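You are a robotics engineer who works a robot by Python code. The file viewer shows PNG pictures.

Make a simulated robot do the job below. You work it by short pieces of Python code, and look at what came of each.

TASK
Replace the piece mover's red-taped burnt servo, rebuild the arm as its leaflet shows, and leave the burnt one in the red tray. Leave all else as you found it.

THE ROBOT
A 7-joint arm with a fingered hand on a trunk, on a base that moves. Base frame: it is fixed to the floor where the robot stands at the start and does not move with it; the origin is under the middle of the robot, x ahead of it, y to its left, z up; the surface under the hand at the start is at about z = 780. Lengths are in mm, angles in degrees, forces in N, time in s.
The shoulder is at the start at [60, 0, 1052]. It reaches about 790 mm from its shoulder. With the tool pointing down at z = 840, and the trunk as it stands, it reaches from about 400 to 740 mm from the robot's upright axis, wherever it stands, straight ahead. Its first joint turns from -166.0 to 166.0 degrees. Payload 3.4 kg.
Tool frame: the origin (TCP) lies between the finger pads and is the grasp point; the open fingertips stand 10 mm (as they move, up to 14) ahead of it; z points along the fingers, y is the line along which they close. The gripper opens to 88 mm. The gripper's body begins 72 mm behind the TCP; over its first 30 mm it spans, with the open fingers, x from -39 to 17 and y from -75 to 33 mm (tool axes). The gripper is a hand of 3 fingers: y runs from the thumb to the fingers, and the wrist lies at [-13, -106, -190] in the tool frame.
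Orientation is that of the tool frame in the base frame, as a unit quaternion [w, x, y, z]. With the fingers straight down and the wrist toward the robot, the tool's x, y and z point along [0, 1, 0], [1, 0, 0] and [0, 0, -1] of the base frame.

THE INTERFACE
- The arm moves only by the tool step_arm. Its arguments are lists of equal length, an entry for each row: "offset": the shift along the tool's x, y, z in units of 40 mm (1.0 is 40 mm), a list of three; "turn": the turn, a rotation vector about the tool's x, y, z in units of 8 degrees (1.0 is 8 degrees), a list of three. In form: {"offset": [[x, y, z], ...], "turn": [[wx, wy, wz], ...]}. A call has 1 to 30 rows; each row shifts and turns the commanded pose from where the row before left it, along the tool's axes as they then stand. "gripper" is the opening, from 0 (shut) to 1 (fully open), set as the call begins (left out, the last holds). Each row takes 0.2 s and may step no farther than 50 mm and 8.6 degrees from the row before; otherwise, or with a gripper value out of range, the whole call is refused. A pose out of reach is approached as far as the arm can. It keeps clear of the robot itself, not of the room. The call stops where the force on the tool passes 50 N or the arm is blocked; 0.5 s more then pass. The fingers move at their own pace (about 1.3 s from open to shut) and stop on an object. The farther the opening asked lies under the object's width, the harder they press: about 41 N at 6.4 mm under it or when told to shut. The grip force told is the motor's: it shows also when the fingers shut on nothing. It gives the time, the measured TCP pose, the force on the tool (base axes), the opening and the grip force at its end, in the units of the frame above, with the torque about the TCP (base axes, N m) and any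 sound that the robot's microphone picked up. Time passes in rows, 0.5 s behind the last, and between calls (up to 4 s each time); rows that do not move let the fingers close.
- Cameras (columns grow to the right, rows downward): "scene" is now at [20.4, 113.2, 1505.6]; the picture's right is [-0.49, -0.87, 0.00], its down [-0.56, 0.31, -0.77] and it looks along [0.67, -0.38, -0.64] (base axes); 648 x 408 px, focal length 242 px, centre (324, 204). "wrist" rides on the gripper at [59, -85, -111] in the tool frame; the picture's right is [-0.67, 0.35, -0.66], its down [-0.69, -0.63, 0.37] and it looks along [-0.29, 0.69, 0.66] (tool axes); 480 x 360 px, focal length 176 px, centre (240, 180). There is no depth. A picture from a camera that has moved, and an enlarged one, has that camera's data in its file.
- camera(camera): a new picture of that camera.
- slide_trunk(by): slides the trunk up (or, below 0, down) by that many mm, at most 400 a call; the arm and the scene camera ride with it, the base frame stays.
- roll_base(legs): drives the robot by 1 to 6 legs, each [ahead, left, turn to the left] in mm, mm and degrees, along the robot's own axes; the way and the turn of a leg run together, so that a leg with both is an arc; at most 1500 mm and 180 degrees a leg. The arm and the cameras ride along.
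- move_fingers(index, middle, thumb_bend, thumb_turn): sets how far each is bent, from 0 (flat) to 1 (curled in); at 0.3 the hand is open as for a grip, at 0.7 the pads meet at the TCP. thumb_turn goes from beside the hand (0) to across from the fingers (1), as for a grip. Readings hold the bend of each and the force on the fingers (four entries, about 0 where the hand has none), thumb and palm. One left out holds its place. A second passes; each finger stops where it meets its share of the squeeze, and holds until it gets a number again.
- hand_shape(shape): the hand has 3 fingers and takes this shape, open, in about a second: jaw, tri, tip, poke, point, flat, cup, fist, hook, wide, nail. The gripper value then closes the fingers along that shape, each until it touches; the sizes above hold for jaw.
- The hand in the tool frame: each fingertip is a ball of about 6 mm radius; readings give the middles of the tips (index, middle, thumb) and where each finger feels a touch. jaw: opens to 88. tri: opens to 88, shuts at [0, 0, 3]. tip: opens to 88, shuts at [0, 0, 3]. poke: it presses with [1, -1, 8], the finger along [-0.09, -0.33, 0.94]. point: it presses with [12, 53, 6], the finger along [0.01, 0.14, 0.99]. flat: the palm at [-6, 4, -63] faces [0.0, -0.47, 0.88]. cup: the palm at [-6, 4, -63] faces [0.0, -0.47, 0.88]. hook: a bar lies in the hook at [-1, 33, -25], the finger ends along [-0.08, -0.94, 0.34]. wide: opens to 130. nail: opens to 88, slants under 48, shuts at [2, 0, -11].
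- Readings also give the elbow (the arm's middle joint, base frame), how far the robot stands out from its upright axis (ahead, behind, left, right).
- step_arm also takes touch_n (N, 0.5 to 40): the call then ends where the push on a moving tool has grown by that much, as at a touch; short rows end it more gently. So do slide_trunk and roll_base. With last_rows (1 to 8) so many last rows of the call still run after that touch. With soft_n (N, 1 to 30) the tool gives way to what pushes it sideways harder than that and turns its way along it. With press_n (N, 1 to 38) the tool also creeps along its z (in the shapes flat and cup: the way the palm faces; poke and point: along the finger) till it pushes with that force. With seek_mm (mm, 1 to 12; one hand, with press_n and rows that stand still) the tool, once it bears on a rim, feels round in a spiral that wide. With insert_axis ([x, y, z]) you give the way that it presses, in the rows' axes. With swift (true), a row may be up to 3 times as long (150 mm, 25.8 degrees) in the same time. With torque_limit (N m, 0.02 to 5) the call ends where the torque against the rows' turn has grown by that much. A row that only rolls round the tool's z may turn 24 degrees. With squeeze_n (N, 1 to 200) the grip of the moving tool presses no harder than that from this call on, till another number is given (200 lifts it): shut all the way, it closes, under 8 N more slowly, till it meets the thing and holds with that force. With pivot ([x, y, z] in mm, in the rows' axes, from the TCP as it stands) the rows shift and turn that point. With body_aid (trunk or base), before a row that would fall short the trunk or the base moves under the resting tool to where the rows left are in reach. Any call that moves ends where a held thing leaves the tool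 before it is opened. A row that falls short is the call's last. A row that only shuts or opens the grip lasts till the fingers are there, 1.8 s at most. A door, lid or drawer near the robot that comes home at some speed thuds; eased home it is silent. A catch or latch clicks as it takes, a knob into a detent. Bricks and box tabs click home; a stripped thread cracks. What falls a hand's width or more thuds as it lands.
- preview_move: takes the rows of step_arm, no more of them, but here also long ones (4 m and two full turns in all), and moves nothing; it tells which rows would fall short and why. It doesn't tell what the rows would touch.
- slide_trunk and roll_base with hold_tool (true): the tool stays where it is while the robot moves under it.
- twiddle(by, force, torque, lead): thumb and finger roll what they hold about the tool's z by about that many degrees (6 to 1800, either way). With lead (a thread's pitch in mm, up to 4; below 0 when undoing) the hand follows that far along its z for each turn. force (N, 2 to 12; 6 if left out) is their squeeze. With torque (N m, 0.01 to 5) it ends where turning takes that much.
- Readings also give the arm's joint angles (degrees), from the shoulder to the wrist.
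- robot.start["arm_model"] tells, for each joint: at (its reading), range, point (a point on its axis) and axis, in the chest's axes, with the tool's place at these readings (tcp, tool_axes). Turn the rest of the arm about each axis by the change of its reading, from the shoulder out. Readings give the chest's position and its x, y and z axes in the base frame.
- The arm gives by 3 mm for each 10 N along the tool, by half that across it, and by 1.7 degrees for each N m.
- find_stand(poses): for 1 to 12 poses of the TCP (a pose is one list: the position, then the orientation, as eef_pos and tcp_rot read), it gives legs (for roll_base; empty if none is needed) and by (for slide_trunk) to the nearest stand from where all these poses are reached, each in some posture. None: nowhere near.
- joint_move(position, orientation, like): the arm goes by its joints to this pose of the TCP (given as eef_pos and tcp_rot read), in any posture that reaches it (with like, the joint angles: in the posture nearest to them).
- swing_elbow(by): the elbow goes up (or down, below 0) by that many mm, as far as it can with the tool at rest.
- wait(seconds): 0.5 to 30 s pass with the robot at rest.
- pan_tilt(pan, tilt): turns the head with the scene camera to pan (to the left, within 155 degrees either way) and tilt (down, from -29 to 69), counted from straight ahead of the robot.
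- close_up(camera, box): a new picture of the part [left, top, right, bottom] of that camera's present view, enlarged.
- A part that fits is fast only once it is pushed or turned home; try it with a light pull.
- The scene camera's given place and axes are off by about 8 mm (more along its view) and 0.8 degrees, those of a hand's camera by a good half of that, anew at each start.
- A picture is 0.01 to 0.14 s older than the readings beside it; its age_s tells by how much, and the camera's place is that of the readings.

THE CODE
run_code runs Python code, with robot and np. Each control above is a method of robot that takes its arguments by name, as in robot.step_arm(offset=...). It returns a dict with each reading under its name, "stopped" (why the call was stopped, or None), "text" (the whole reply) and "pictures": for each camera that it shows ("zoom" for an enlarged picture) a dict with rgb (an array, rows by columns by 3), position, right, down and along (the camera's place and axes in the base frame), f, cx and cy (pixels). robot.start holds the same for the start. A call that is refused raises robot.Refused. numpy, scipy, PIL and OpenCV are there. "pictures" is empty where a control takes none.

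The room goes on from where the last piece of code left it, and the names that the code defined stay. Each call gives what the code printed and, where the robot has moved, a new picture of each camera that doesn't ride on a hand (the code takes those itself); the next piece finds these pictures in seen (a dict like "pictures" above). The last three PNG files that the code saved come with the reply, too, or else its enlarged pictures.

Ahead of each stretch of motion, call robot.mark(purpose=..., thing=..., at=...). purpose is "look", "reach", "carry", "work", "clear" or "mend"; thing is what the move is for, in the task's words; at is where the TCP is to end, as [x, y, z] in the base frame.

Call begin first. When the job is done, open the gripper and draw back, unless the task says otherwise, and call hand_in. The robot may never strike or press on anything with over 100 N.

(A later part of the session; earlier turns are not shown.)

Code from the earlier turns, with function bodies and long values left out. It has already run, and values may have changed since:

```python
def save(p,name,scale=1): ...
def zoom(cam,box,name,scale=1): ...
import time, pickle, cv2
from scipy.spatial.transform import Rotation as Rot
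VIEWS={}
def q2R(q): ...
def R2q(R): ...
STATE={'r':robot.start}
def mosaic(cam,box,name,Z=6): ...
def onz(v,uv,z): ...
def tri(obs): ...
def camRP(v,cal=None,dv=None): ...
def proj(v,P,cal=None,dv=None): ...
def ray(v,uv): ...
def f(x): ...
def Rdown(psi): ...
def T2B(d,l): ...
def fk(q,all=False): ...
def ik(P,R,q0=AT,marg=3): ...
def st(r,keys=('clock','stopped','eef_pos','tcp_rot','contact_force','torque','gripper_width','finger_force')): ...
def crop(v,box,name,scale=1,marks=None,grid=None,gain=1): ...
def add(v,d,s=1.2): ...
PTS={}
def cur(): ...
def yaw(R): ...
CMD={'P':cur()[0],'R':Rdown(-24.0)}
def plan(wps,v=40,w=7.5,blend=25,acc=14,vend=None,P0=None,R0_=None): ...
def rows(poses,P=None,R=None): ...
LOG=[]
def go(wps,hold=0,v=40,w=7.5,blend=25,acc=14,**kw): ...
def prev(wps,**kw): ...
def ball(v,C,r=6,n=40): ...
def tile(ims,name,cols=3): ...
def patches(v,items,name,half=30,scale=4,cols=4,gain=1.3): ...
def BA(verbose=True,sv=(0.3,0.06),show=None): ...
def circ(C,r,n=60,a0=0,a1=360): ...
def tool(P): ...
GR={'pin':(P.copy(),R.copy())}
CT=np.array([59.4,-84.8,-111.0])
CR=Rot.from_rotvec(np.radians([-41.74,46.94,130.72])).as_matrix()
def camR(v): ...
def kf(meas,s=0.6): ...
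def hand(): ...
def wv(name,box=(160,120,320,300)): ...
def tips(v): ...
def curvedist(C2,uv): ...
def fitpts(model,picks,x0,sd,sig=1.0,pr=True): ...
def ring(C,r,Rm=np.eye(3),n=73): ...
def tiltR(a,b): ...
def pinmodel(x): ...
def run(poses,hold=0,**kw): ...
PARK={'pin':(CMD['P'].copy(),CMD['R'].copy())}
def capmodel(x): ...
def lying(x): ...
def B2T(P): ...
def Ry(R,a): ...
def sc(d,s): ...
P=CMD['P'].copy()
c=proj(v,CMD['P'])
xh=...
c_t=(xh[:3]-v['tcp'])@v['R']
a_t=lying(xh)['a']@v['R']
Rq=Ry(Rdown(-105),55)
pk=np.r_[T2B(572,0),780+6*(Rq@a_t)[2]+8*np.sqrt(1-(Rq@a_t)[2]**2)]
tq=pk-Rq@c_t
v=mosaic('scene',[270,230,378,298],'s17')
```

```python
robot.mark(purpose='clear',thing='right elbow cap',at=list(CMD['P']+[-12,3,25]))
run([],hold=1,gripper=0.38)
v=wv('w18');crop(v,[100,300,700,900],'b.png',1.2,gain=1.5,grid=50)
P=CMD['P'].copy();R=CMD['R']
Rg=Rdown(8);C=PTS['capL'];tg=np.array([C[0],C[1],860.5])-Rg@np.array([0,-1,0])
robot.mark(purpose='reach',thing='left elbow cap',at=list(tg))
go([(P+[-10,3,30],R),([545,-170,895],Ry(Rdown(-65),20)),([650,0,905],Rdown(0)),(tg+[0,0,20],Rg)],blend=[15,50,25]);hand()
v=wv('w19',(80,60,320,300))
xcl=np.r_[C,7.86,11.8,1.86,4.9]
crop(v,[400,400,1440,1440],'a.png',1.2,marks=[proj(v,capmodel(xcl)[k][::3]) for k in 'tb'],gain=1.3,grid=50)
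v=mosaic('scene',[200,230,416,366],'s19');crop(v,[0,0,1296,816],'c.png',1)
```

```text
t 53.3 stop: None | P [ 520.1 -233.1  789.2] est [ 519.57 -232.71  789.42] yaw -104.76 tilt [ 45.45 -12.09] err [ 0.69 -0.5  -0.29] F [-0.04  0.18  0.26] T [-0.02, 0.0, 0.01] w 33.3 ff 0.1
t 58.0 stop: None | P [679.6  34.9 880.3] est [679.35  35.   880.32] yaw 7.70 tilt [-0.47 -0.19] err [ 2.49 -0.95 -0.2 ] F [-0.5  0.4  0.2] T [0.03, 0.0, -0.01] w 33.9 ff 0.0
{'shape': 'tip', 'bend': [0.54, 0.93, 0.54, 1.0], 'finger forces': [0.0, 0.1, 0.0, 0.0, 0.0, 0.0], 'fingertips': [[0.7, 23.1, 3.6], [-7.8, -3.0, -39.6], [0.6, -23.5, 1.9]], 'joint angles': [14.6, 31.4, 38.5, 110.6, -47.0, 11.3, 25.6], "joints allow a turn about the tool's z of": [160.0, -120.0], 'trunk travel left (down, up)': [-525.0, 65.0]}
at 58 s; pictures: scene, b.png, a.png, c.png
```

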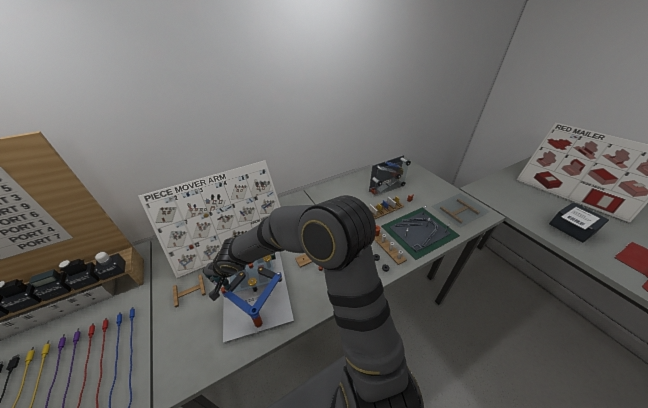

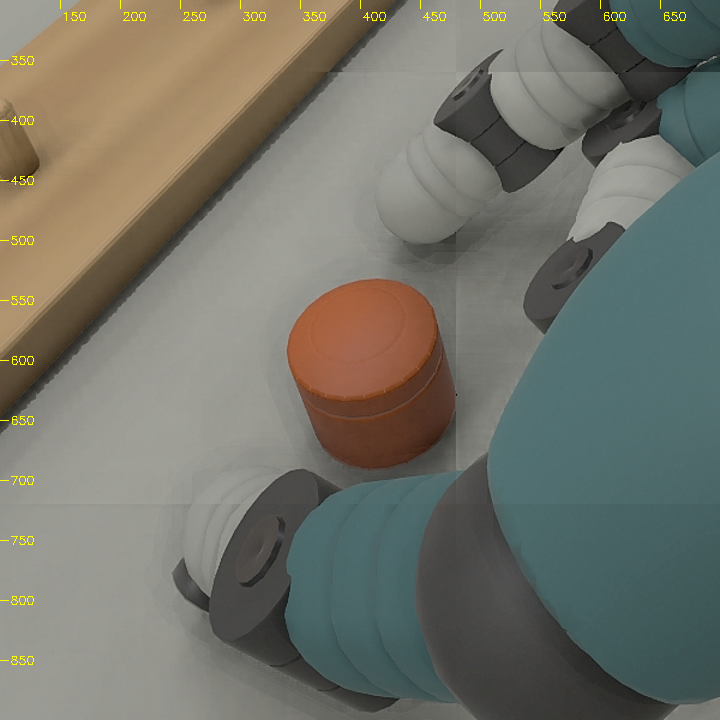

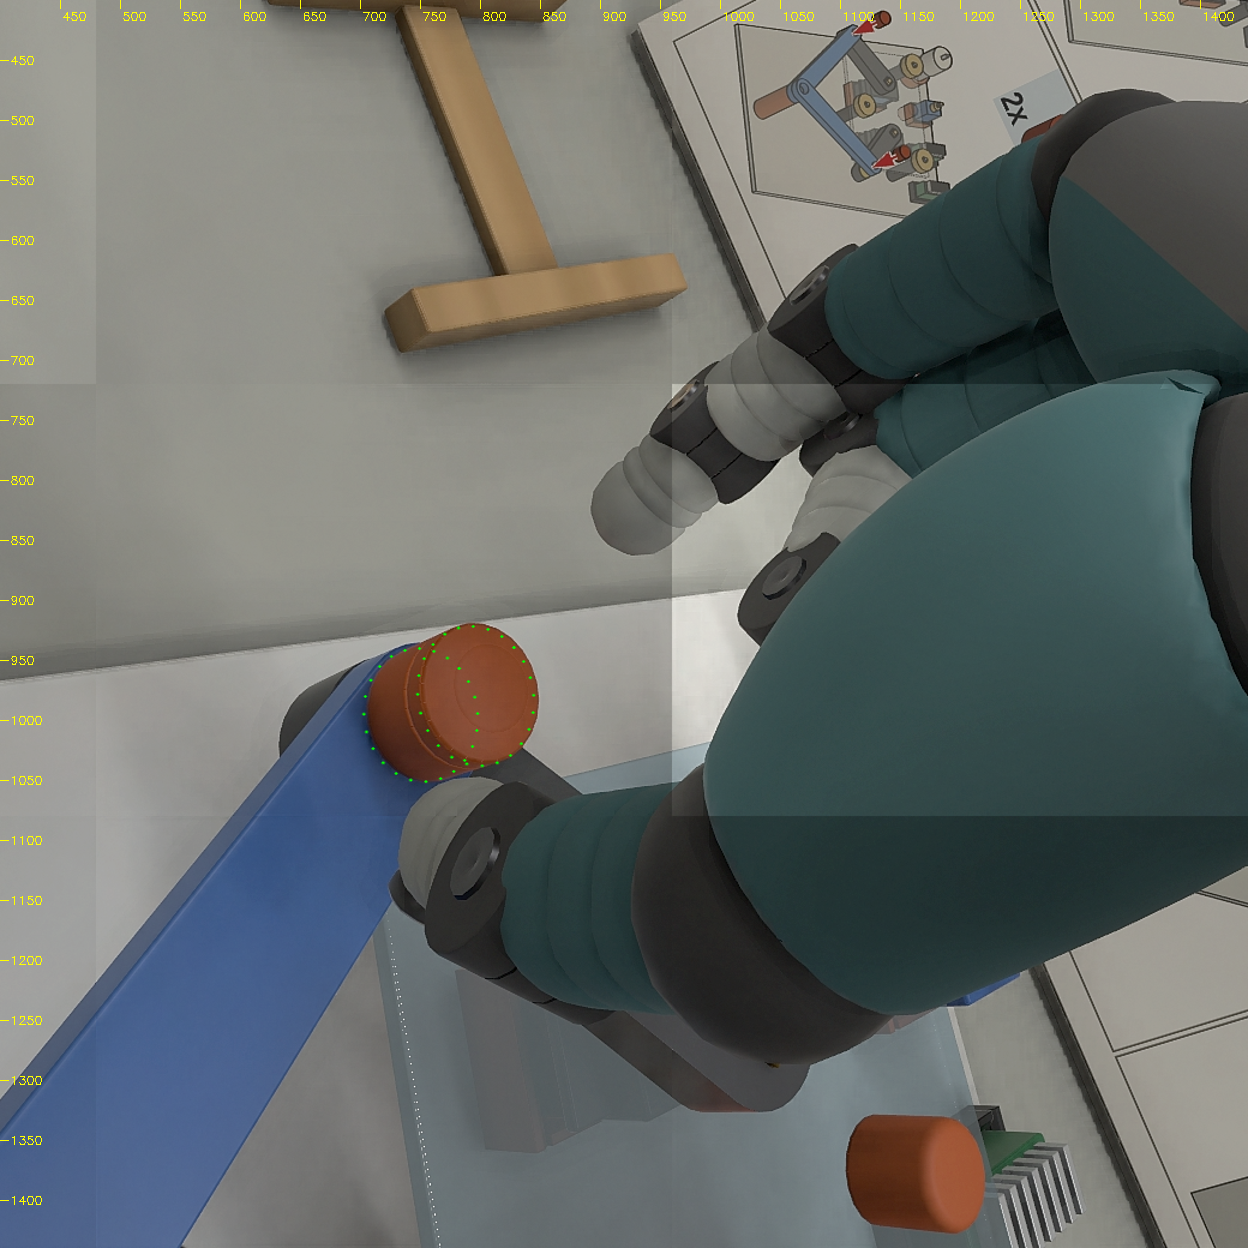

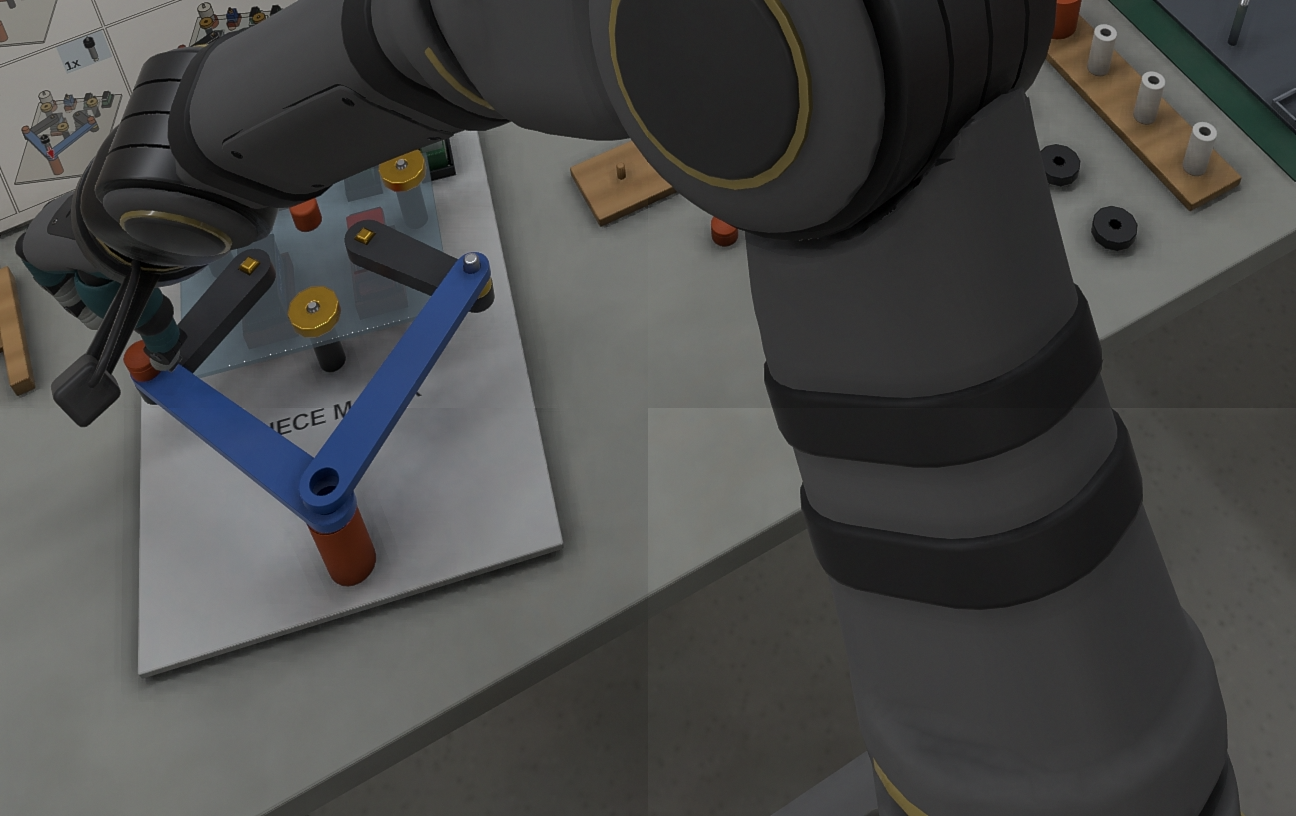

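```python
def blendR(R,g):
    CMD['R']=CMD['R']@Rot.from_rotvec(g*Rot.from_matrix(CMD['R'].T@R).as_rotvec()).as_matrix()
def run(poses,hold=0,**kw):
    poses=list(poses)+[poses[-1] if poses else (CMD['P'],CMD['R'])]*hold
    turned=0
    while poses:
        ch,poses=poses[:30],poses[30:]
        off,tr=rows(ch);P0=CMD['P'].copy();Rs=CMD['R']
        r=robot.step_arm(offset=off,turn=tr,**kw);STATE['r']=r;LOG.append({k:x for k,x in r.items() if k!='pictures'})
        ang=np.degrees(Rot.from_matrix(CMD['R'].T@ch[-1][1]).magnitude());turned+=ang
        CMD['var']+=(0.004*np.linalg.norm(ch[-1][0]-CMD['P']))**2+0.05**2+(0.01*ang)**2
        CMD['P'],CMD['R']=ch[-1];CMD['camused']=False
        if r['stopped'] or 'press_n' in kw or 'soft_n' in kw: break
    P,R=cur();err=P-CMD['P'];F=np.array(r.get('mean force',r['contact_force']))
    if r['stopped'] and "row's line" in r['stopped'] and 'soft_n' not in kw and 'press_n' not in kw:
        L=np.array([P0]+[c[0] for c in ch]);a=L[:-1];d=L[1:]-a;t=np.clip(((P-a)*d).sum(1)/np.maximum((d*d).sum(1),1e-9),0,1);Q=a+t[:,None]*d
        i=np.argmin(np.linalg.norm(Q-P,axis=1));CMD['P']=Q[i];CMD['R']=ch[i][1] if turned<1 else R;CMD['var']=0.35**2
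    elif r['stopped'] or 'press_n' in kw or 'soft_n' in kw or (np.linalg.norm(err)>5 and np.linalg.norm(F)<2.5):
        CMD['P'],CMD['R']=P,R;CMD['var']=0.6**2
    elif np.linalg.norm(F)<2.5:
        kf(P);blendR(R,0.4 if turned>3 else 0.15)
    else: CMD['camused']=True
    print('t',r['clock'],'stop:',r['stopped'],'| P',P,'est',CMD['P'],'yaw %.2f'%yaw(R),'tilt',np.degrees(R[:2,2]),'err',err,'F',F,'T',r['torque'],'w',r['gripper_width'],'ff',r['finger_force'])
    ex=[l for l in r['text'].split('\n') if l.split(':')[0] not in robot.start and not l.startswith(('mean force','joints allow','stopped in'))]
    if ex: print('  >>',ex)
    return r
def wv(name,box=(160,120,320,300)):
    v=mosaic('wrist',list(box),name);v['rawpos']=v['position'].copy();v['R']=camR(v)@CR.T
    m=v['position']-v['R']@CT
    F=np.array(STATE['r'].get('mean force',STATE['r']['contact_force']))
    if np.linalg.norm(F)<2.5:
        if not CMD['camused']: kf(m);CMD['camused']=True
        v['tcp']=CMD['P'].copy()
    else: v['tcp']=(v['tcp']+m)/2
    v['position']=v['tcp']+v['R']@CT
    return v
def cap2(x): return dict(t=ring(x[:3],7.9),b=ring(x[:3]-[0,0,11.8],7.9))
xr=fitpts(cap2,[('w18','t',[(340,591),(412,532.5),(464,568),(400,633),(360,552),(357,625)]),('w18','b',[(412,690),(478,640),(372,676)])],[522,-232,791.8],[4,4,.5])
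xl_=fitpts(cap2,[('w19','t',[(793,919),(848,982),(752,975),(800,1040),(835,1022)]),('w19','b',[(705,990),(750,1051),(722,1035)])],C,[1,1,.5])
PARK['capR']=xr.copy()
tg=np.array([xl_[0],xl_[1],860.6])-Rg@np.array([0.3,-1.2,0])
go([(tg+[0,0,9],Rg),(tg,Rg)],v=7,acc=5,blend=4,touch_n=2.5)
if not STATE['r']['stopped']:
    run([],hold=4,gripper=0,squeeze_n=12);hand()
v=wv('w20')
crop(v,[200,400,600,800],'a.png',2.2,marks=[proj(v,cap2(xl_)[k][::3]) for k in 'tb']+[ball(v,c) for c in tips(v)[[0,2]]],gain=1.4,grid=50)
```

```text
fit [ 520.99 -230.86  791.81] sd [0.15 0.3  0.38] 
 res [-0.6  0.2  0.7  0.8  0.6  0.7 -0.7 -0.6  0.1]
fit [676.29  35.57 861.83] sd [0.28 0.2  0.49] 
 res [ 2.   0.1 -1.3  2.2 -0.4  0.8  0.3 -0.2]
t 59.4 stop: None | P [677.4  36.5 860.6] est [677.48  35.79 860.6 ] yaw 8.11 tilt [0.24 0.1 ] err [-0.13  1.06  0.  ] F [-0.1 -0.8  0.4] T [0.01, 0.03, 0.0] w 33.9 ff 0.0
t 61.5 stop: None | P [677.3  36.5 860.4] est [677.44  35.97 860.55] yaw 8.11 tilt [0.24 0.1 ] err [-0.18  0.71 -0.2 ] F [ 0.11 -0.1   0.27] T [-0.03, -0.01, -0.04] w 8.8 ff 11.7
  >> ['touch: [[0.8, 5.8, 3.9], -, [0.0, -10.0, 1.8]]']
{'shape': 'tip', 'bend': [0.66, 0.98, 0.64, 1.0], 'finger forces': [11.1, 0.1, 0.0, 0.0, 12.0, 0.0], 'fingertips': [[0.6, 8.9, 3.9], [-6.8, -2.7, -45.6], [0.0, -13.4, 1.8]], 'joint angles': [9.5, 32.3, 32.0, 111.5, -49.1, 6.6, 28.3], "joints allow a turn about the tool's z of": [160.0, -130.0], 'trunk travel left (down, up)': [-525.0, 65.0]}
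at 62 s; pictures: scene, a.png
```

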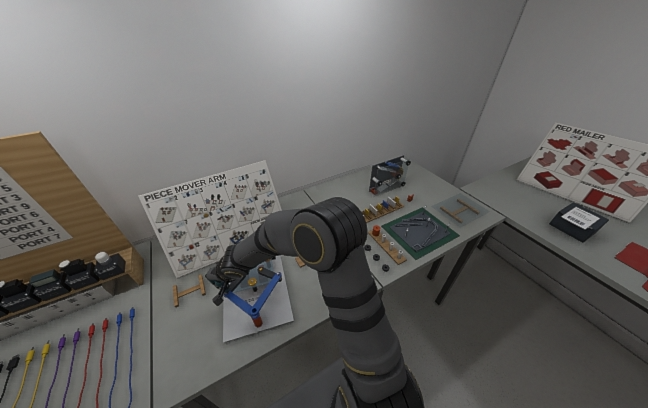

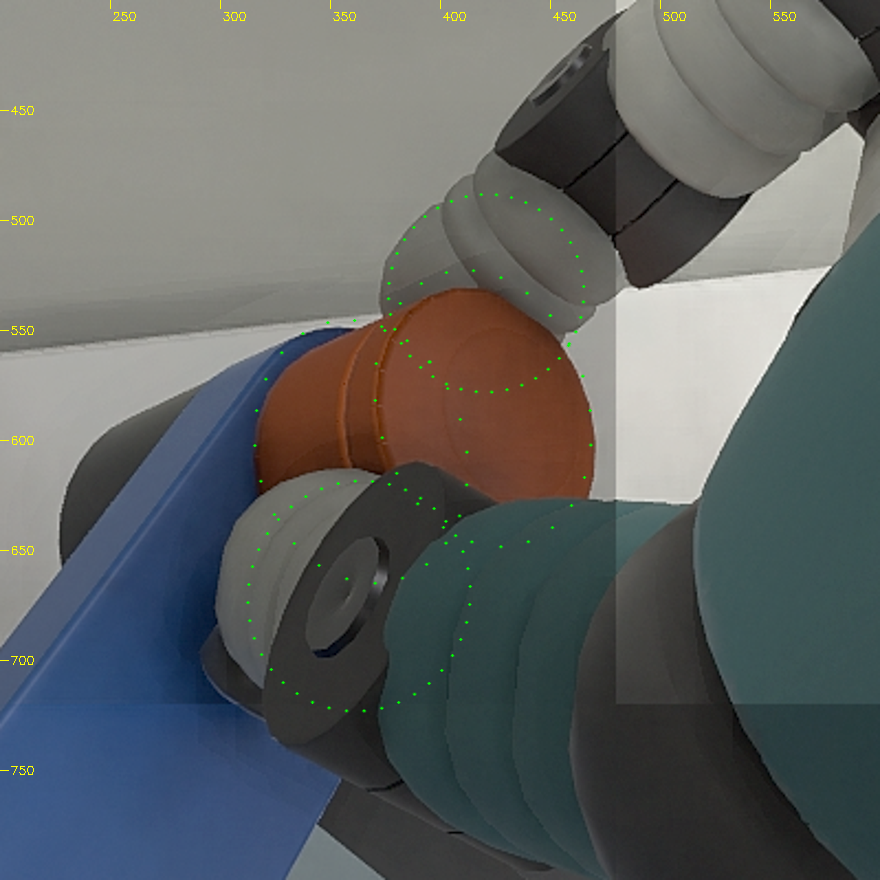

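```python
R=CMD['R'];P=CMD['P'].copy();GR['capL']=(P.copy(),R.copy())
pkL=T2B(625,395)
robot.mark(purpose='carry',thing='left elbow cap, to the table',at=[pkL[0],pkL[1],791])
go([(P+[0,0,17],R)],v=3,acc=2,touch_n=11);hand()
v=wv('w21')
crop(v,[150,400,600,800],'a.png',2.2,gain=1.4,grid=50)
```

```text
t 63.6 stop: None | P [676.1  35.7 877.4] est [677.05  35.82 877.4 ] yaw 8.11 tilt [0.24 0.1 ] err [-1.16 -0.14  0.01] F [0.  0.9 0.6] T [0.01, 0.02, -0.01] w 6.1 ff 12.0
  >> ['touch: [[0.7, 6.8, 1.6], -, [1.3, -8.0, 1.1]]', 'heard: pop']
{'shape': 'tip', 'bend': [0.69, 1.0, 0.65, 1.0], 'finger forces': [12.1, 0.0, 0.0, 0.0, 11.2, 0.0], 'fingertips': [[1.5, 5.6, 2.4], [-6.4, -2.3, -49.0], [-0.2, -9.6, 2.3]], 'joint angles': [14.5, 31.3, 37.9, 111.3, -47.0, 9.9, 25.3], "joints allow a turn about the tool's z of": [160.0, -130.0], 'trunk travel left (down, up)': [-525.0, 65.0]}
at 64 s; pictures: scene, a.png
```

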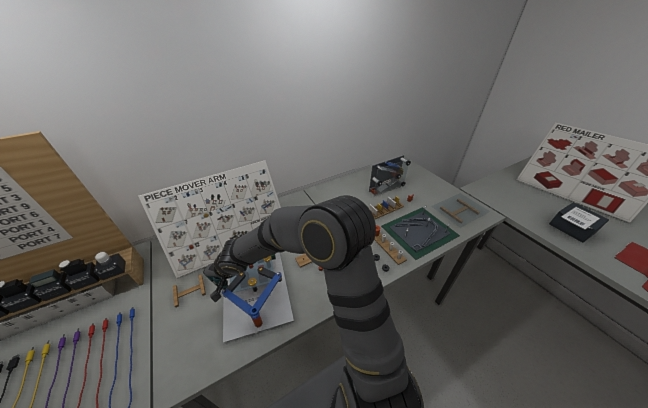

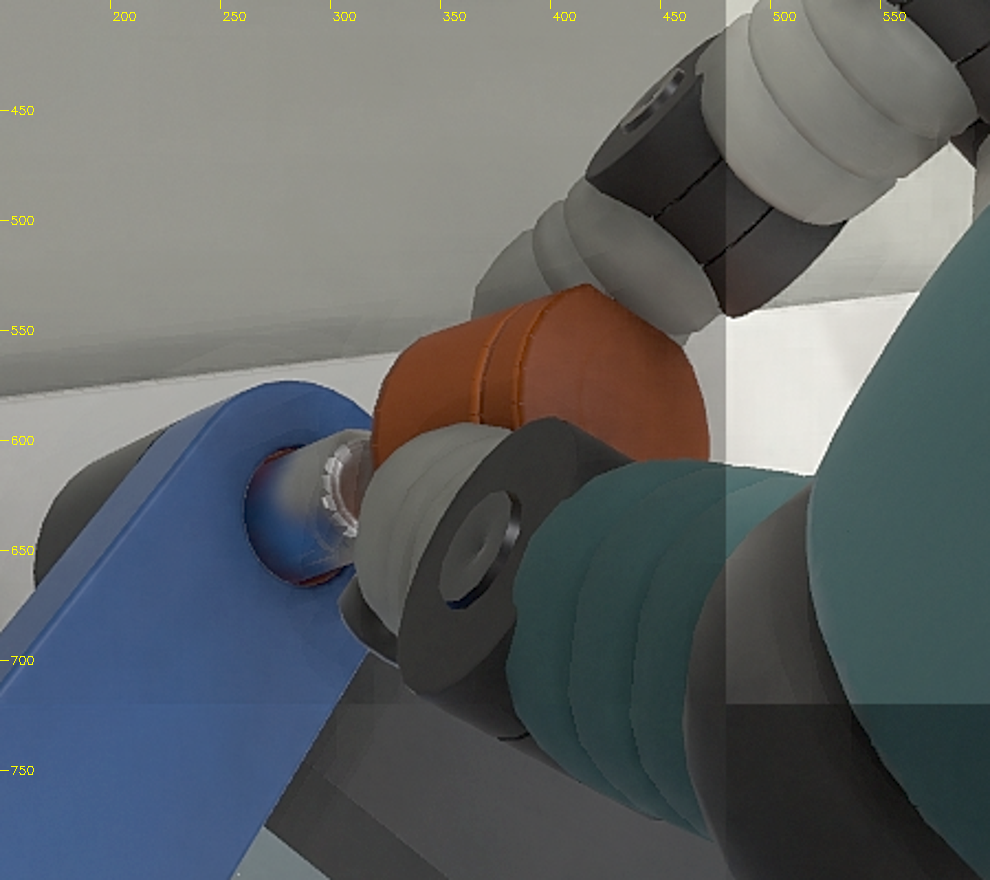

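```python
R=CMD['R'];P=CMD['P'].copy();pkL=T2B(615,400)
tq=np.r_[pkL,791.0]
go([(P+[6,10,6],R),(tq+[-10,-18,75],R),(tq+[0,0,12],R)],squeeze_n=4,v=25,acc=8,blend=25);hand()
v=wv('w22')
crop(v,[250,450,550,750],'a.png',3,gain=1.4,grid=10)
```

```text
t 65.9 stop: None | P [724.7 117.9 802.4] est [724.49 117.14 802.73] yaw 8.11 tilt [0.08 0.09] err [ 0.38  1.36 -0.6 ] F [-1.  -0.2  0.5] T [0.02, -0.03, 0.01] w 6.4 ff 4.3
  >> ['touch: [[0.9, 6.4, 2.4], -, [1.0, -9.0, 2.1]]']
{'shape': 'tip', 'bend': [0.67, 0.99, 0.65, 1.0], 'finger forces': [3.7, 0.1, 0.0, 0.0, 3.2, 0.0], 'fingertips': [[0.7, 7.7, 4.0], [-6.9, -2.3, -46.7], [0.9, -11.1, 2.3]], 'joint angles': [-23.8, 44.7, 7.5, 96.7, -52.8, 2.9, 47.4], "joints allow a turn about the tool's z of": [110.0, -90.0], 'trunk travel left (down, up)': [-525.0, 65.0]}
at 66 s; pictures: scene, a.png
```

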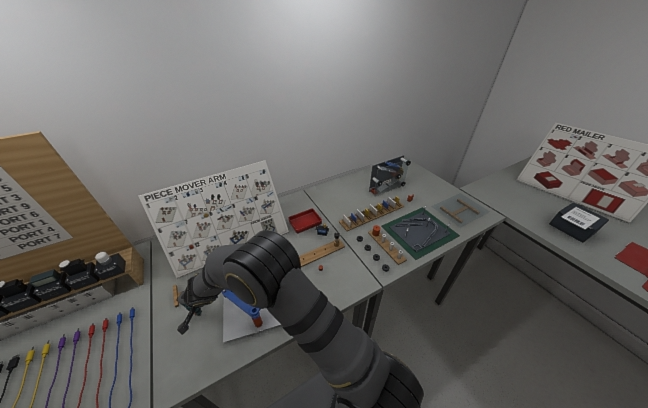

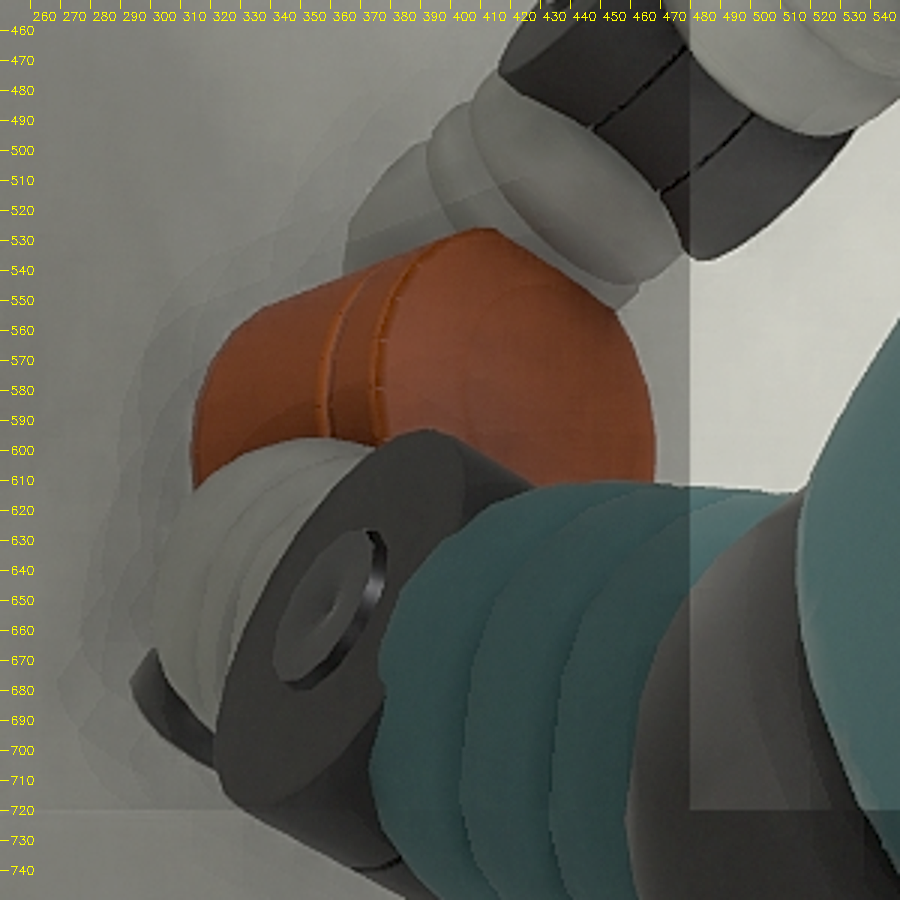

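```python
go([(CMD['P']*[1,1,0]+[0,0,789.8],None)],v=4,acc=3,touch_n=1.5)
robot.mark(purpose='clear',thing='left elbow cap',at=list(CMD['P']+[0,0,60]))
run([],hold=1,gripper=0.38)
v=wv('w23',(80,0,320,240));crop(v,[0,0,1440,1440],'a.png',0.9,gain=1.3,grid=100)
P=CMD['P'].copy();R=CMD['R']
hR=onz('s19',(324,481),857.8);eR=PTS['elbowR'];print(hR,np.linalg.norm((hR-eR)[:2]))
mid=(hR+eR)/2;psi=np.degrees(np.arctan2(*(hR-eR)[1::-1]))-90;print(mid,psi)
Rg=Rdown(psi);tg=np.array([mid[0],mid[1],857])-Rg@np.array([-1,-2,0])
robot.mark(purpose='reach',thing='upper (right) blue link',at=list(tg))
go([(P+[-3,-2,85],R),(P+[-70,-70,108],None),(tg+[0,0,30],Rg)],blend=30)
r=st(robot.hand_shape(shape='jaw'));hand()
v=wv('w24',(0,0,320,360));crop(v,[0,0,1920,2160],'b.png',0.65,gain=1.3,grid=100)
v=mosaic('scene',[160,220,376,356],'s24');crop(v,[0,0,1296,816],'c.png',1)
```

```text
t 67.3 stop: None | P [724.5 116.6 790.8] est [724.74 116.93 790.04] yaw 8.11 tilt [0.24 0.1 ] err [-0.32 -0.43  1.  ] F [0.3 0.  0.3] T [0.04, 0.0, 0.0] w 6.4 ff 4.0
  >> ['touch: [[1.7, 5.5, 3.4], -, [0.7, -8.7, 1.7]]']
t 69.0 stop: None | P [724.6 116.7 790.7] est [724.71 116.88 790.17] yaw 8.11 tilt [0.24 0.1 ] err [-0.14 -0.23  0.66] F [-0.11 -0.21  0.26] T [0.0, -0.06, 0.01] w 33.3 ff 0.1
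  >> ['touch: [[3.0, 25.2, 9.9], -, -]']
[555.89  24.65 857.8 ] 124.40364104681575
[568.56 -36.25 860.75] 11.746808427451668
t 71.8 stop: None | P [570.5 -34.3 885.7] est [570.45 -34.45 886.05] yaw 11.93 tilt [0.22 0.27] err [ 0.19  0.56 -1.3 ] F [0.7 0.4 0.3] T [0.0, 0.01, 0.02] w 32.8 ff 0.0
{'clock': 72.7, 'stopped': None, 'eef_pos': [570.4, -34.4, 885.6], 'tcp_rot': [-0.001, 0.63, 0.777, 0.004], 'contact_force': [0.7, -0.4, 0.3], 'torque': [0.01, -0.01, -0.01], 'gripper_width': 80.6, 'finger_force': 0.2}
{'shape': 'jaw', 'bend': [0.3, 0.35, 0.35, 0.98], 'finger forces': [0.0, 0.0, 0.0, 0.0, 0.0, 0.0], 'fingertips': [[5.5, 49.3, 1.5], [-8.4, 43.8, 3.7], [-0.3, -49.6, 1.3]], 'joint angles': [66.8, 30.8, 73.2, 132.0, -40.1, 9.6, -2.2], 'trunk travel left (down, up)': [-525.0, 65.0]}
at 73 s; pictures: scene, a.png, b.png, c.png
```

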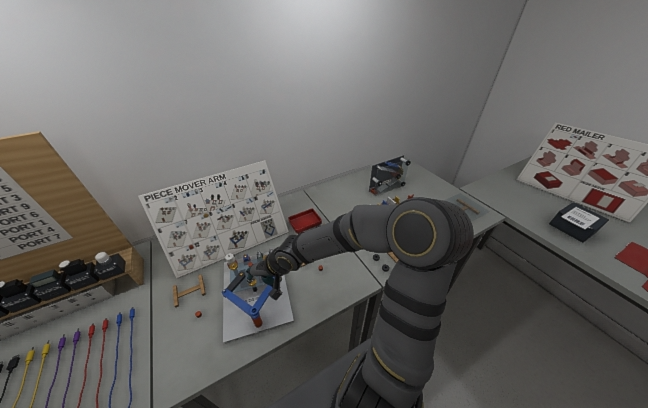

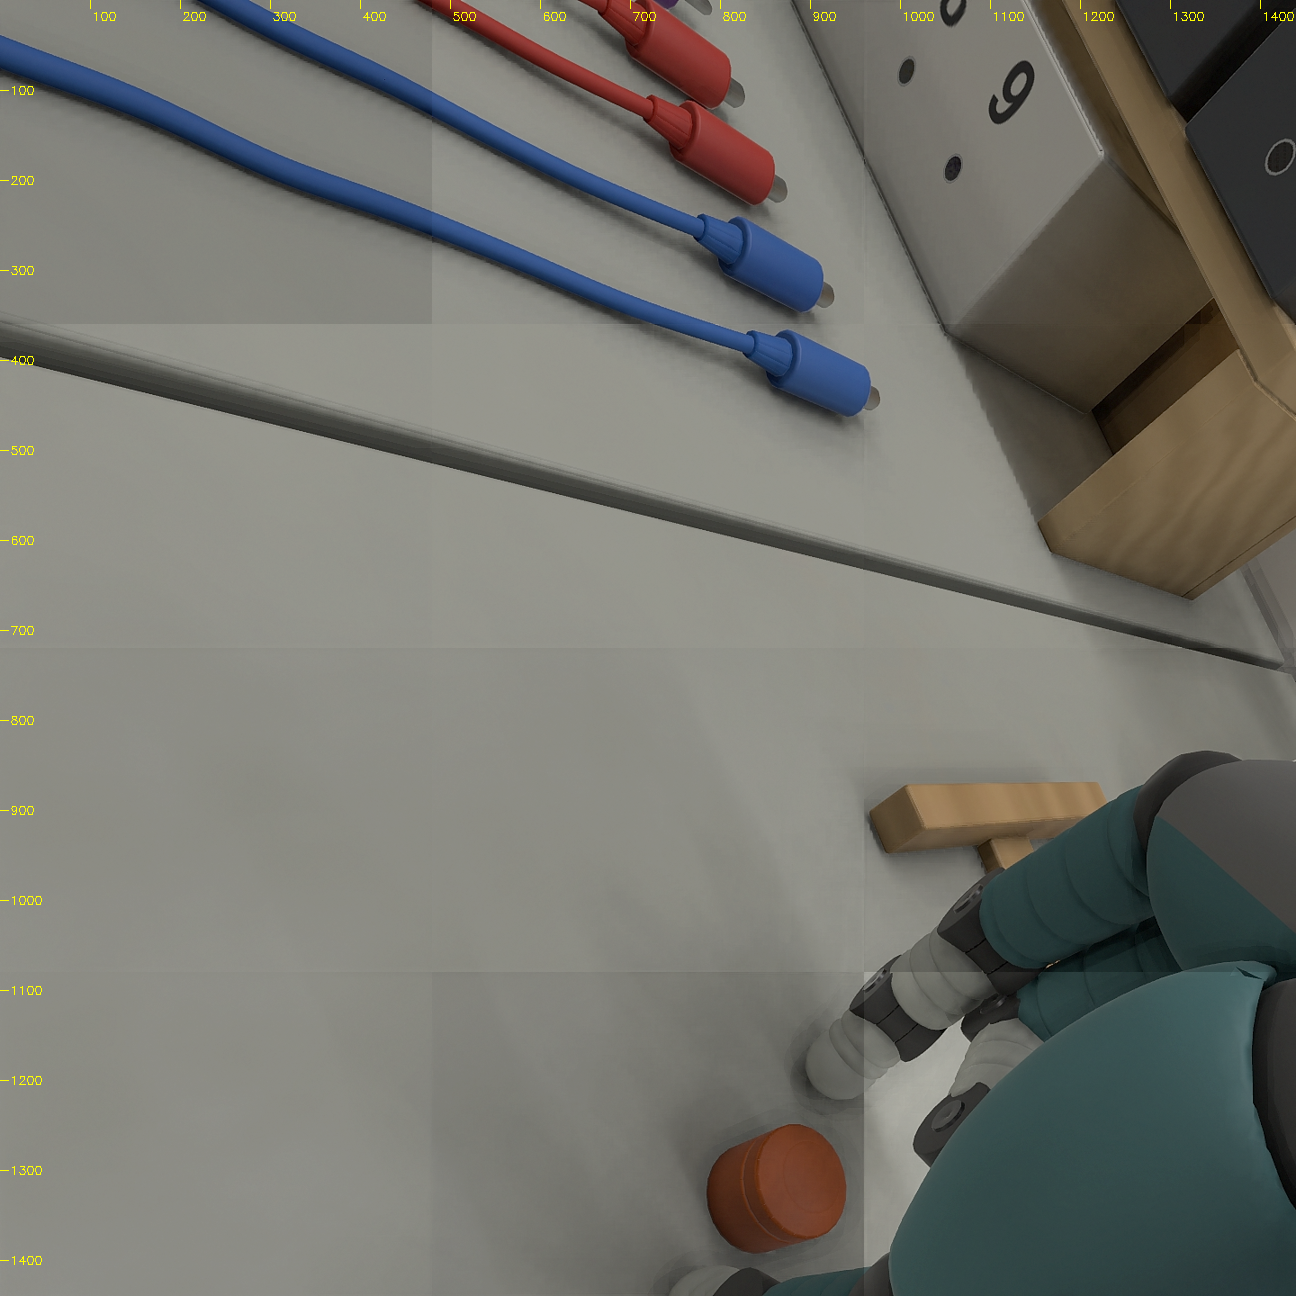

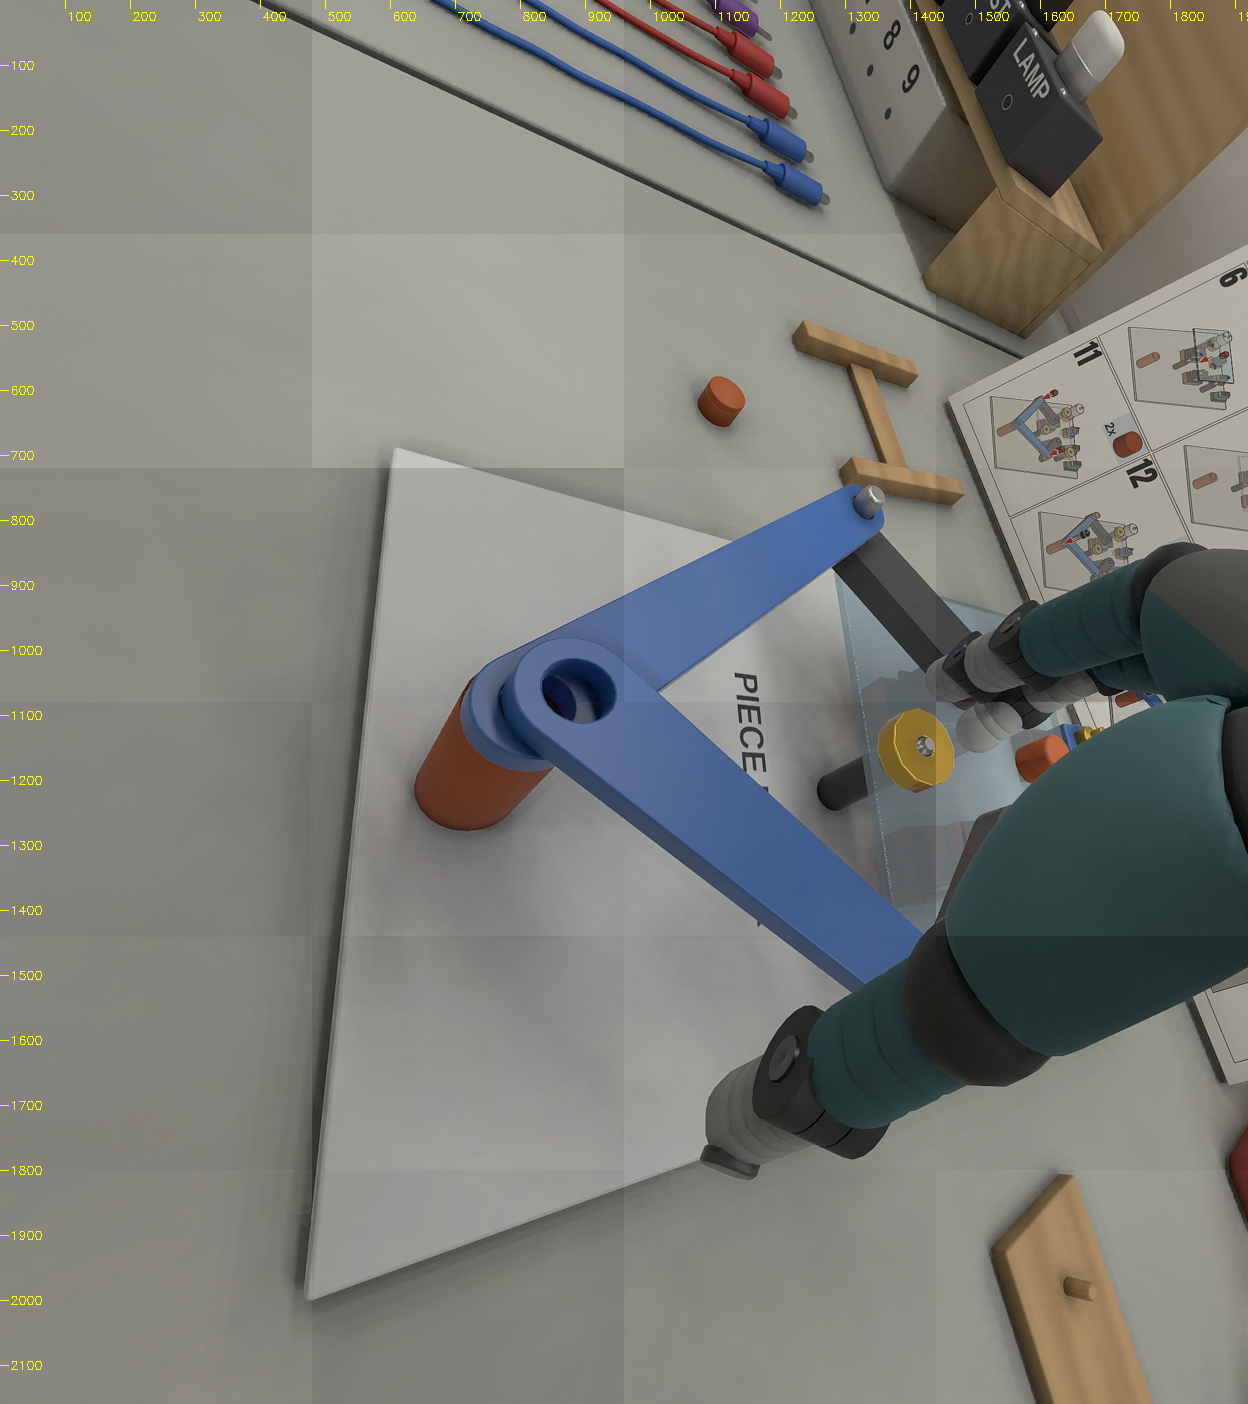

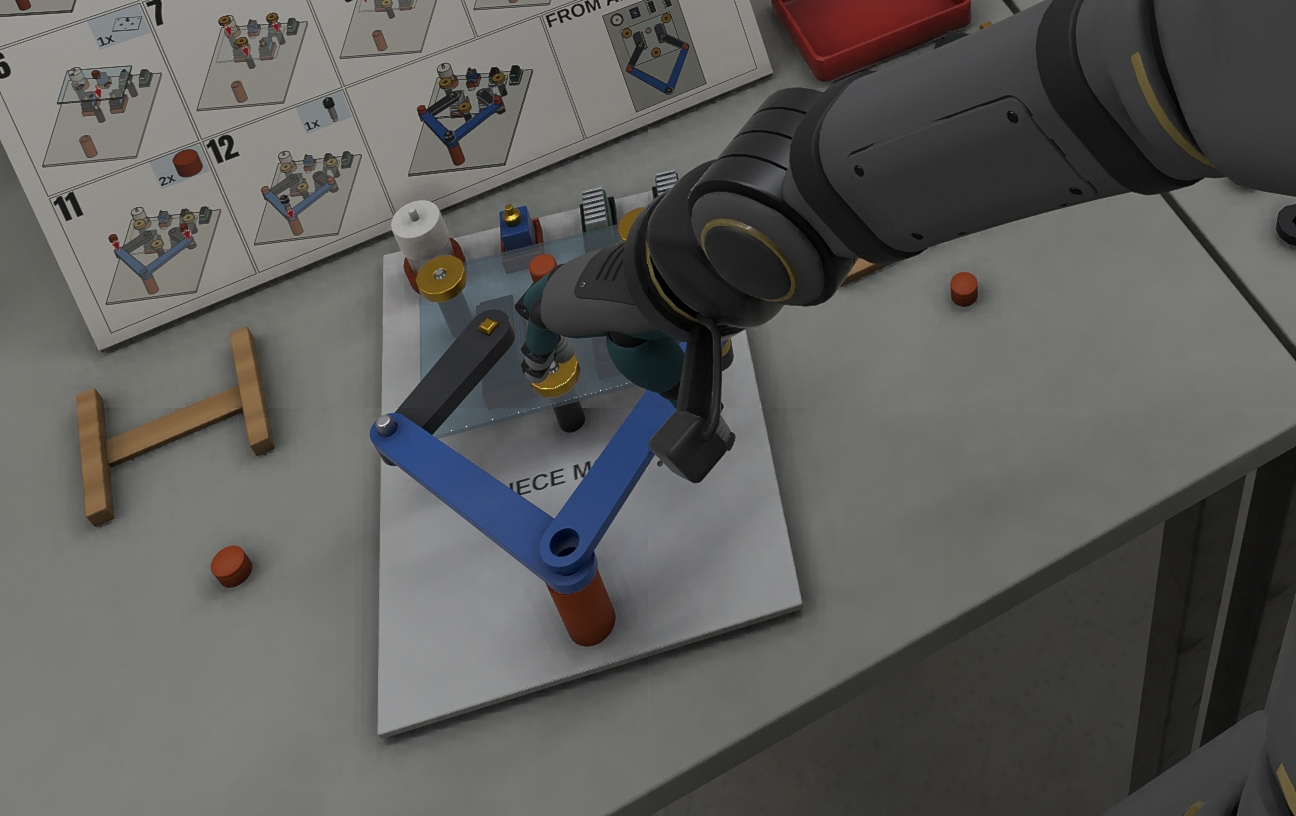

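```python
from scipy.spatial import ConvexHull
def simg(v):
    if isinstance(v,str): v=VIEWS[v]
    if '_s' not in v: v['_s']=cv2.GaussianBlur(v['rgb'],(0,0),0.8)
    return v['_s']
def samp(v,uv):
    im=simg(v);sh=uv.shape[:-1];u=uv.reshape(-1,2)
    o=cv2.remap(im,(u[:,0]-.5).astype(np.float32)[None].reshape(-1,sh[-1]),(u[:,1]-.5).astype(np.float32)[None].reshape(-1,sh[-1]),cv2.INTER_LINEAR,borderMode=cv2.BORDER_REPLICATE)
    return o.reshape(*sh,3).astype(float)
isblue=lambda c:(c[...,2]>1.35*c[...,0]+5)&(c[...,2]>1.2*c[...,1])
isorange=lambda c:(c[...,0]>1.45*c[...,1])&(c[...,0]>1.8*c[...,2])
isgold=lambda c:(c[...,0]>1.8*c[...,2])&(c[...,1]>1.5*c[...,2])
isdark=lambda c:(c.max(-1)<100)&(np.ptp(c,axis=-1)<14)
anyc=lambda c:np.ones(c.shape[:-1],bool)
def silpts(v,P,tol=0.35):
    uv=proj(v,P);h=ConvexHull(uv);D=uv@h.equations[:,:2].T+h.equations[:,2];j=D.argmax(1);m=D.max(1)>-tol
    return np.where(m)[0],h.equations[j[m],:2]
def curvepts(v,P):
    uv=proj(v,P);t=np.gradient(uv,axis=0);n=np.stack([t[:,1],-t[:,0]],1);n/=np.linalg.norm(n,axis=1)[:,None]+1e-9
    c=uv.mean(0);n*=np.sign(((uv-c)*n).sum(1).mean())
    return np.arange(len(P)),n
def autofit(model,items,x0,sd,ranges=(10,5,3),pr=True,neff=25,thr=5):
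    """items: (view,key,'sil'|'curve',inside predicate,outside predicate or None)"""
    x0=np.array(x0,float);sd=np.array(sd,float);x=x0.copy()
    for rg in ranges:
        M=model(x);data=[]
        for v,k,kind,pin_,pout in items:
            V=VIEWS[v];P=M[k];idx,n=(silpts if kind=='sil' else curvepts)(v,P);uv=proj(v,P[idx])
            r_=rg if V['cam']=='wrist' else max(2,rg*0.45)
            H_,W_=V['rgb'].shape[:2];ok=(uv[:,0]>8)&(uv[:,0]<W_-8)&(uv[:,1]>8)&(uv[:,1]<H_-8);idx,n,uv=idx[ok],n[ok],uv[ok]
            if len(idx)<3: continue
            s=np.arange(-r_-3,r_+3.01,0.5);c=samp(v,uv[:,None]+n[:,None]*s[None,:,None])
            g=np.zeros(c.shape[:2]);g[:,2:-2]=np.linalg.norm(c[:,4:]-c[:,:-4],axis=-1)
            okk=np.zeros(g.shape,bool);okk[:,6:-6]=pin_(c[:,:-12])&(pout(c[:,12:]) if pout else True)
            g2=g*okk;j=g2.argmax(1);ar=np.arange(len(j));jj=np.clip(j,1,len(s)-2);a,b,cc=g[ar,jj-1],g[ar,jj],g[ar,jj+1]
            good=(g2.max(1)>thr)&(b>=a)&(b>=cc);off=s[jj]+0.25*(a-cc)/np.minimum(a-2*b+cc,-1e-6)
            q=uv+n*off[:,None]
            if good.sum()>=3: data.append((v,k,idx[good],n[good],q[good],min(1,np.sqrt(neff/good.sum()))/(1.0 if V['cam']=='wrist' else 0.6)))
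        def res(x):
            M=model(x);return [((proj(v,M[k][i])-q)*n).sum(1) for v,k,i,n,q,w in data]
        for it in range(6):
            r=np.concatenate(res(x));w0=np.concatenate([np.full(len(d[2]),d[5]) for d in data])
            J=np.stack([(np.concatenate(res(x+1e-4*np.eye(len(x))[c]))-r)/1e-4 for c in range(len(x))],1)
            w=w0**2/(1+(r/max(1.,rg/4))**2)**2
            Hh=J.T@(J*w[:,None])+np.diag(1/sd**2);x=x-np.linalg.solve(Hh,J.T@(r*w)+(x-x0)/sd**2)
    if pr: print('auto',x,'sd',np.sqrt(np.diag(np.linalg.inv(Hh))),[(d[0],d[1],len(r),float(np.median(np.abs(r)).round(1))) for d,r in zip(data,res(x))])
    return x
def poseR(yw,pitch=0,roll=0): return Rot.from_euler('ZYX',[yw,pitch,roll],degrees=True).as_matrix()
def stadium(L,r0,r1,n=24,m=60):
    al=np.arcsin((r0-r1)/L);t0=np.linspace(np.pi/2-al,3*np.pi/2+al,n);t1=np.linspace(-np.pi/2+al,np.pi/2-al,n)
    A=np.stack([r0*np.cos(t0),r0*np.sin(t0)],1);B=np.stack([L+r1*np.cos(t1),r1*np.sin(t1)],1)
    return np.vstack([A,np.linspace(A[-1],B[0],m)[1:-1],B,np.linspace(B[-1],A[0],m)[1:-1]])
def z3(p,z): return np.c_[p,np.full(len(p),z)]
def c2(c,r,n=36):
    t=np.linspace(0,2*np.pi,n,endpoint=False);return np.array(c)+r*np.stack([np.cos(t),np.sin(t)],1)
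def linkmodel(x,G=None):
    # origin: elbow hole, top face. x: pos3,yaw,pitch,roll,[L,r_elbow,r_front,thick,hole_e,hole_f]
    G=x[6:] if len(x)>6 else LG
    Rm=poseR(*x[3:6]);o=stadium(G[0],G[1],G[2]);f=lambda p:x[:3]+p@Rm.T
    return dict(body=f(np.vstack([z3(o,-0.3),z3(o,-G[3]+0.3)])),he=f(z3(c2([0,0],G[4]),0)),hf=f(z3(c2([G[0],0],G[5]),0)),E=x[:3],F=f(np.array([G[0],0,0])),mid=f(np.array([G[0]/2,0,-G[3]/2])))
notblue=lambda c:~isblue(c)
def show(views,M,keys,name,size=600,cols=2,pad=25,center=None,step=2):
    ims=[]
    for v in views:
        pts_=[proj(v,M[k][silpts(v,M[k])[0]] if kind=='sil' else M[k])[::step] for k,kind in keys]
        a=np.vstack(pts_) if center is None else proj(v,center);V=VIEWS[v]
        lo=np.maximum(a.min(0)-pad,0);hi=np.minimum(a.max(0)+pad,V['rgb'].shape[1::-1])
        ims.append(crop(v,[lo[0],lo[1],hi[0],hi[1]],None,size/max(hi-lo),marks=pts_,gain=1.4))
    tile(ims,name,cols)
add('w24',sc(dict(bFL=(395,448),bFR=(308,1301),studF=(929,744),peg1=(1089,1291),H_a=(804,320),leafBL=(948,398),elbowL=(878,494)),.65),2)
add('s24',dict(elbowL=(384,421.5),bFR=(801.5,604),bFL=(377.5,735)),1)
add('w19',{'leafBL':(400+636/1.2,400+25/1.2),'H_b':(400+414/1.2,400+289/1.2),'H_c':(400+686/1.2,400+288/1.2)},1.5)
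add('w1',dict(H_b=(531,347),H_c=(808,339),H_d=(574,85)),2);add('w24',sc(dict(H_b=(851,457),H_c=(965,493),H_d=(918,374)),.65),2)
BA(sv=(0.35,0.05),show=['H_a','H_b','H_c','H_d','elbowL','elbowR','bFL','bFR'])
for k in 'abcd': print(k,B2T(PTS['H_'+k]))
vs=['w24','w11','w12','s24','s19','s11']
xk=autofit(linkmodel,[(v,'body','sil',isblue,notblue) for v in vs]+[(v,'hf','curve',anyc,None) for v in('w24','s24','w11')]+[('w12','he','curve',anyc,None)],[581.4,-97.1,857.8,101.8,0,0,124.4,9,11,8,4.5,6.6],[1,1,1,2,.3,.1,2,2,2,1,1,1],ranges=(14,8,4,3))
show(['w24','w11','w12','s19'],linkmodel(xk),[('body','sil'),('he','c'),('hf','c')],'a.png')
```

```text
rms 0.52 scene [ 3.15 -3.67 -2.27 -0.52 -0.33  0.9 ] [1.26 1.35 1.07 0.08 0.09 0.07] 
 wrist [ 3.3  -0.13 14.75 -0.04  0.35 -0.37] [0.56 0.38 0.58 0.07 0.06 0.06] old [ 0.13  0.53 -0.03]
s0 [ 0.26  0.54  0.    0.01 -0.01 -0.06]; s1 [ 0.04 -0.05  0.    0.    0.01  0.01]; s11 [-0.03  0.03 -0.05  0.01  0.01 -0.  ]; s13 [-0.01  0.04 -0.04  0.01  0.01  0.01]; s2 [-0.08  0.03  0.03 -0.    0.   -0.  ]; s24 [ 0.03 -0.07  0.06 -0.02 -0.01 -0.01]; s5 [-0.01 -0.02  0.    0.   -0.    0.01]; s6 [-0.    0.01 -0.    0.   -0.   -0.01]; s6b [-0.02  0.04  0.   -0.    0.    0.01]; w0 [ 0.1   0.36  0.21 -0.02 -0.05 -0.01]; w1 [-0.51 -0.18  0.29  0.01  0.01 -0.  ]; w11 [-0.03  0.01  0.14 -0.03 -0.01  0.  ]; w12 [ 0.46 -0.47 -0.03 -0.02 -0.01 -0.01]; w13b [ 0.11 -0.01 -0.08  0.   -0.01  0.01]; w19 [-0.18 -0.13 -0.18 -0.01  0.02 -0.02]; w2 [ 0.14  0.34 -0.13  0.05  0.02  0.01]; w24 [ 0.38 -0.23  0.23 -0.03 -0.04 -0.03]; w3 [ 0.09  0.05 -0.11 -0.    0.02  0.01]; w4 [-0.18  0.06 -0.04  0.02  0.01 -0.02]; w5 [ 0.11  0.08  0.17 -0.01 -0.02  0.  ]; w6 [-0.12  0.32  0.12  0.01  0.01 -0.01]; w8 [-0.28  0.19 -0.59  0.02  0.03  0.03]; 
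H_a [803.73 146.86 789.88] [2.  1.  1.5] {'w5': 0.8, 'w4': 1.1, 'w3': 0.7, 'w1': 0.1, 'w24': 0.4} 
H_b [770.05  74.09 789.97] [1.5 0.6 1.6] {'w19': 1.8, 'w1': 1.1, 'w24': 2.3} 
H_c [837.31  32.77 790.83] [2.1 0.6 1.7] {'w19': 0.3, 'w1': 1.1, 'w24': 1.4} 
H_d [873.39 106.13 788.89] [7.9 2.5 5. ] {'w1': 1.0, 'w24': 2.3} 
bFL [593.84 121.89 786.95] [0.6 0.4 1. ] {'s1': 0.1, 's0': 0.4, 'w0': 0.4, 'w2': 1.1, 's2': 0.3, 'w3': 0.3, 'w4': 1.1, 's6b': 0.3, 's11': 0.1, 'w24': 0.6, 's24': 0.3} 
bFR [474.64 -38.09 788.02] [0.3 0.3 0.9] {'s1': 0.4, 's0': 0.5, 'w0': 1.6, 'w2': 0.7, 's2': 0.5, 's6b': 0.7, 's11': 0.7, 'w11': 1.3, 'w24': 0.2, 's24': 0.3} 
elbowL [674.93  35.64 857.21] [1.3 0.5 1.4] {'w24': 0.8, 's24': 0.5} 
elbowR [581.24 -97.11 863.7 ] [0.4 0.3 1. ] {'w12': 0.5, 's11': 1.6, 'w11': 2.8} 
a [675.31 459.89]
b [674.01 379.71]
c [752.24 369.19]
d [755.5  450.87]
auto [580.94 -97.16 858.02 102.03  -0.33  -0.03 124.56   8.93  11.4    7.88   4.7    6.66] sd [0.08 0.04 0.17 0.04 0.08 0.1  0.05 0.04 0.06 0.11 0.03 0.03] [('w24', 'body', 80, 0.6), ('w11', 'body', 121, 0.4), ('w12', 'body', 50, 0.5), ('s24', 'body', 63, 0.2), ('s19', 'body', 130, 0.4), ('s11', 'body', 131, 0.3), ('w24', 'hf', 35, 0.9), ('s24', 'hf', 36, 0.3), ('w11', 'hf', 36, 0.4), ('w12', 'he', 29, 0.6)]
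at 73 s; pictures: a.png
```

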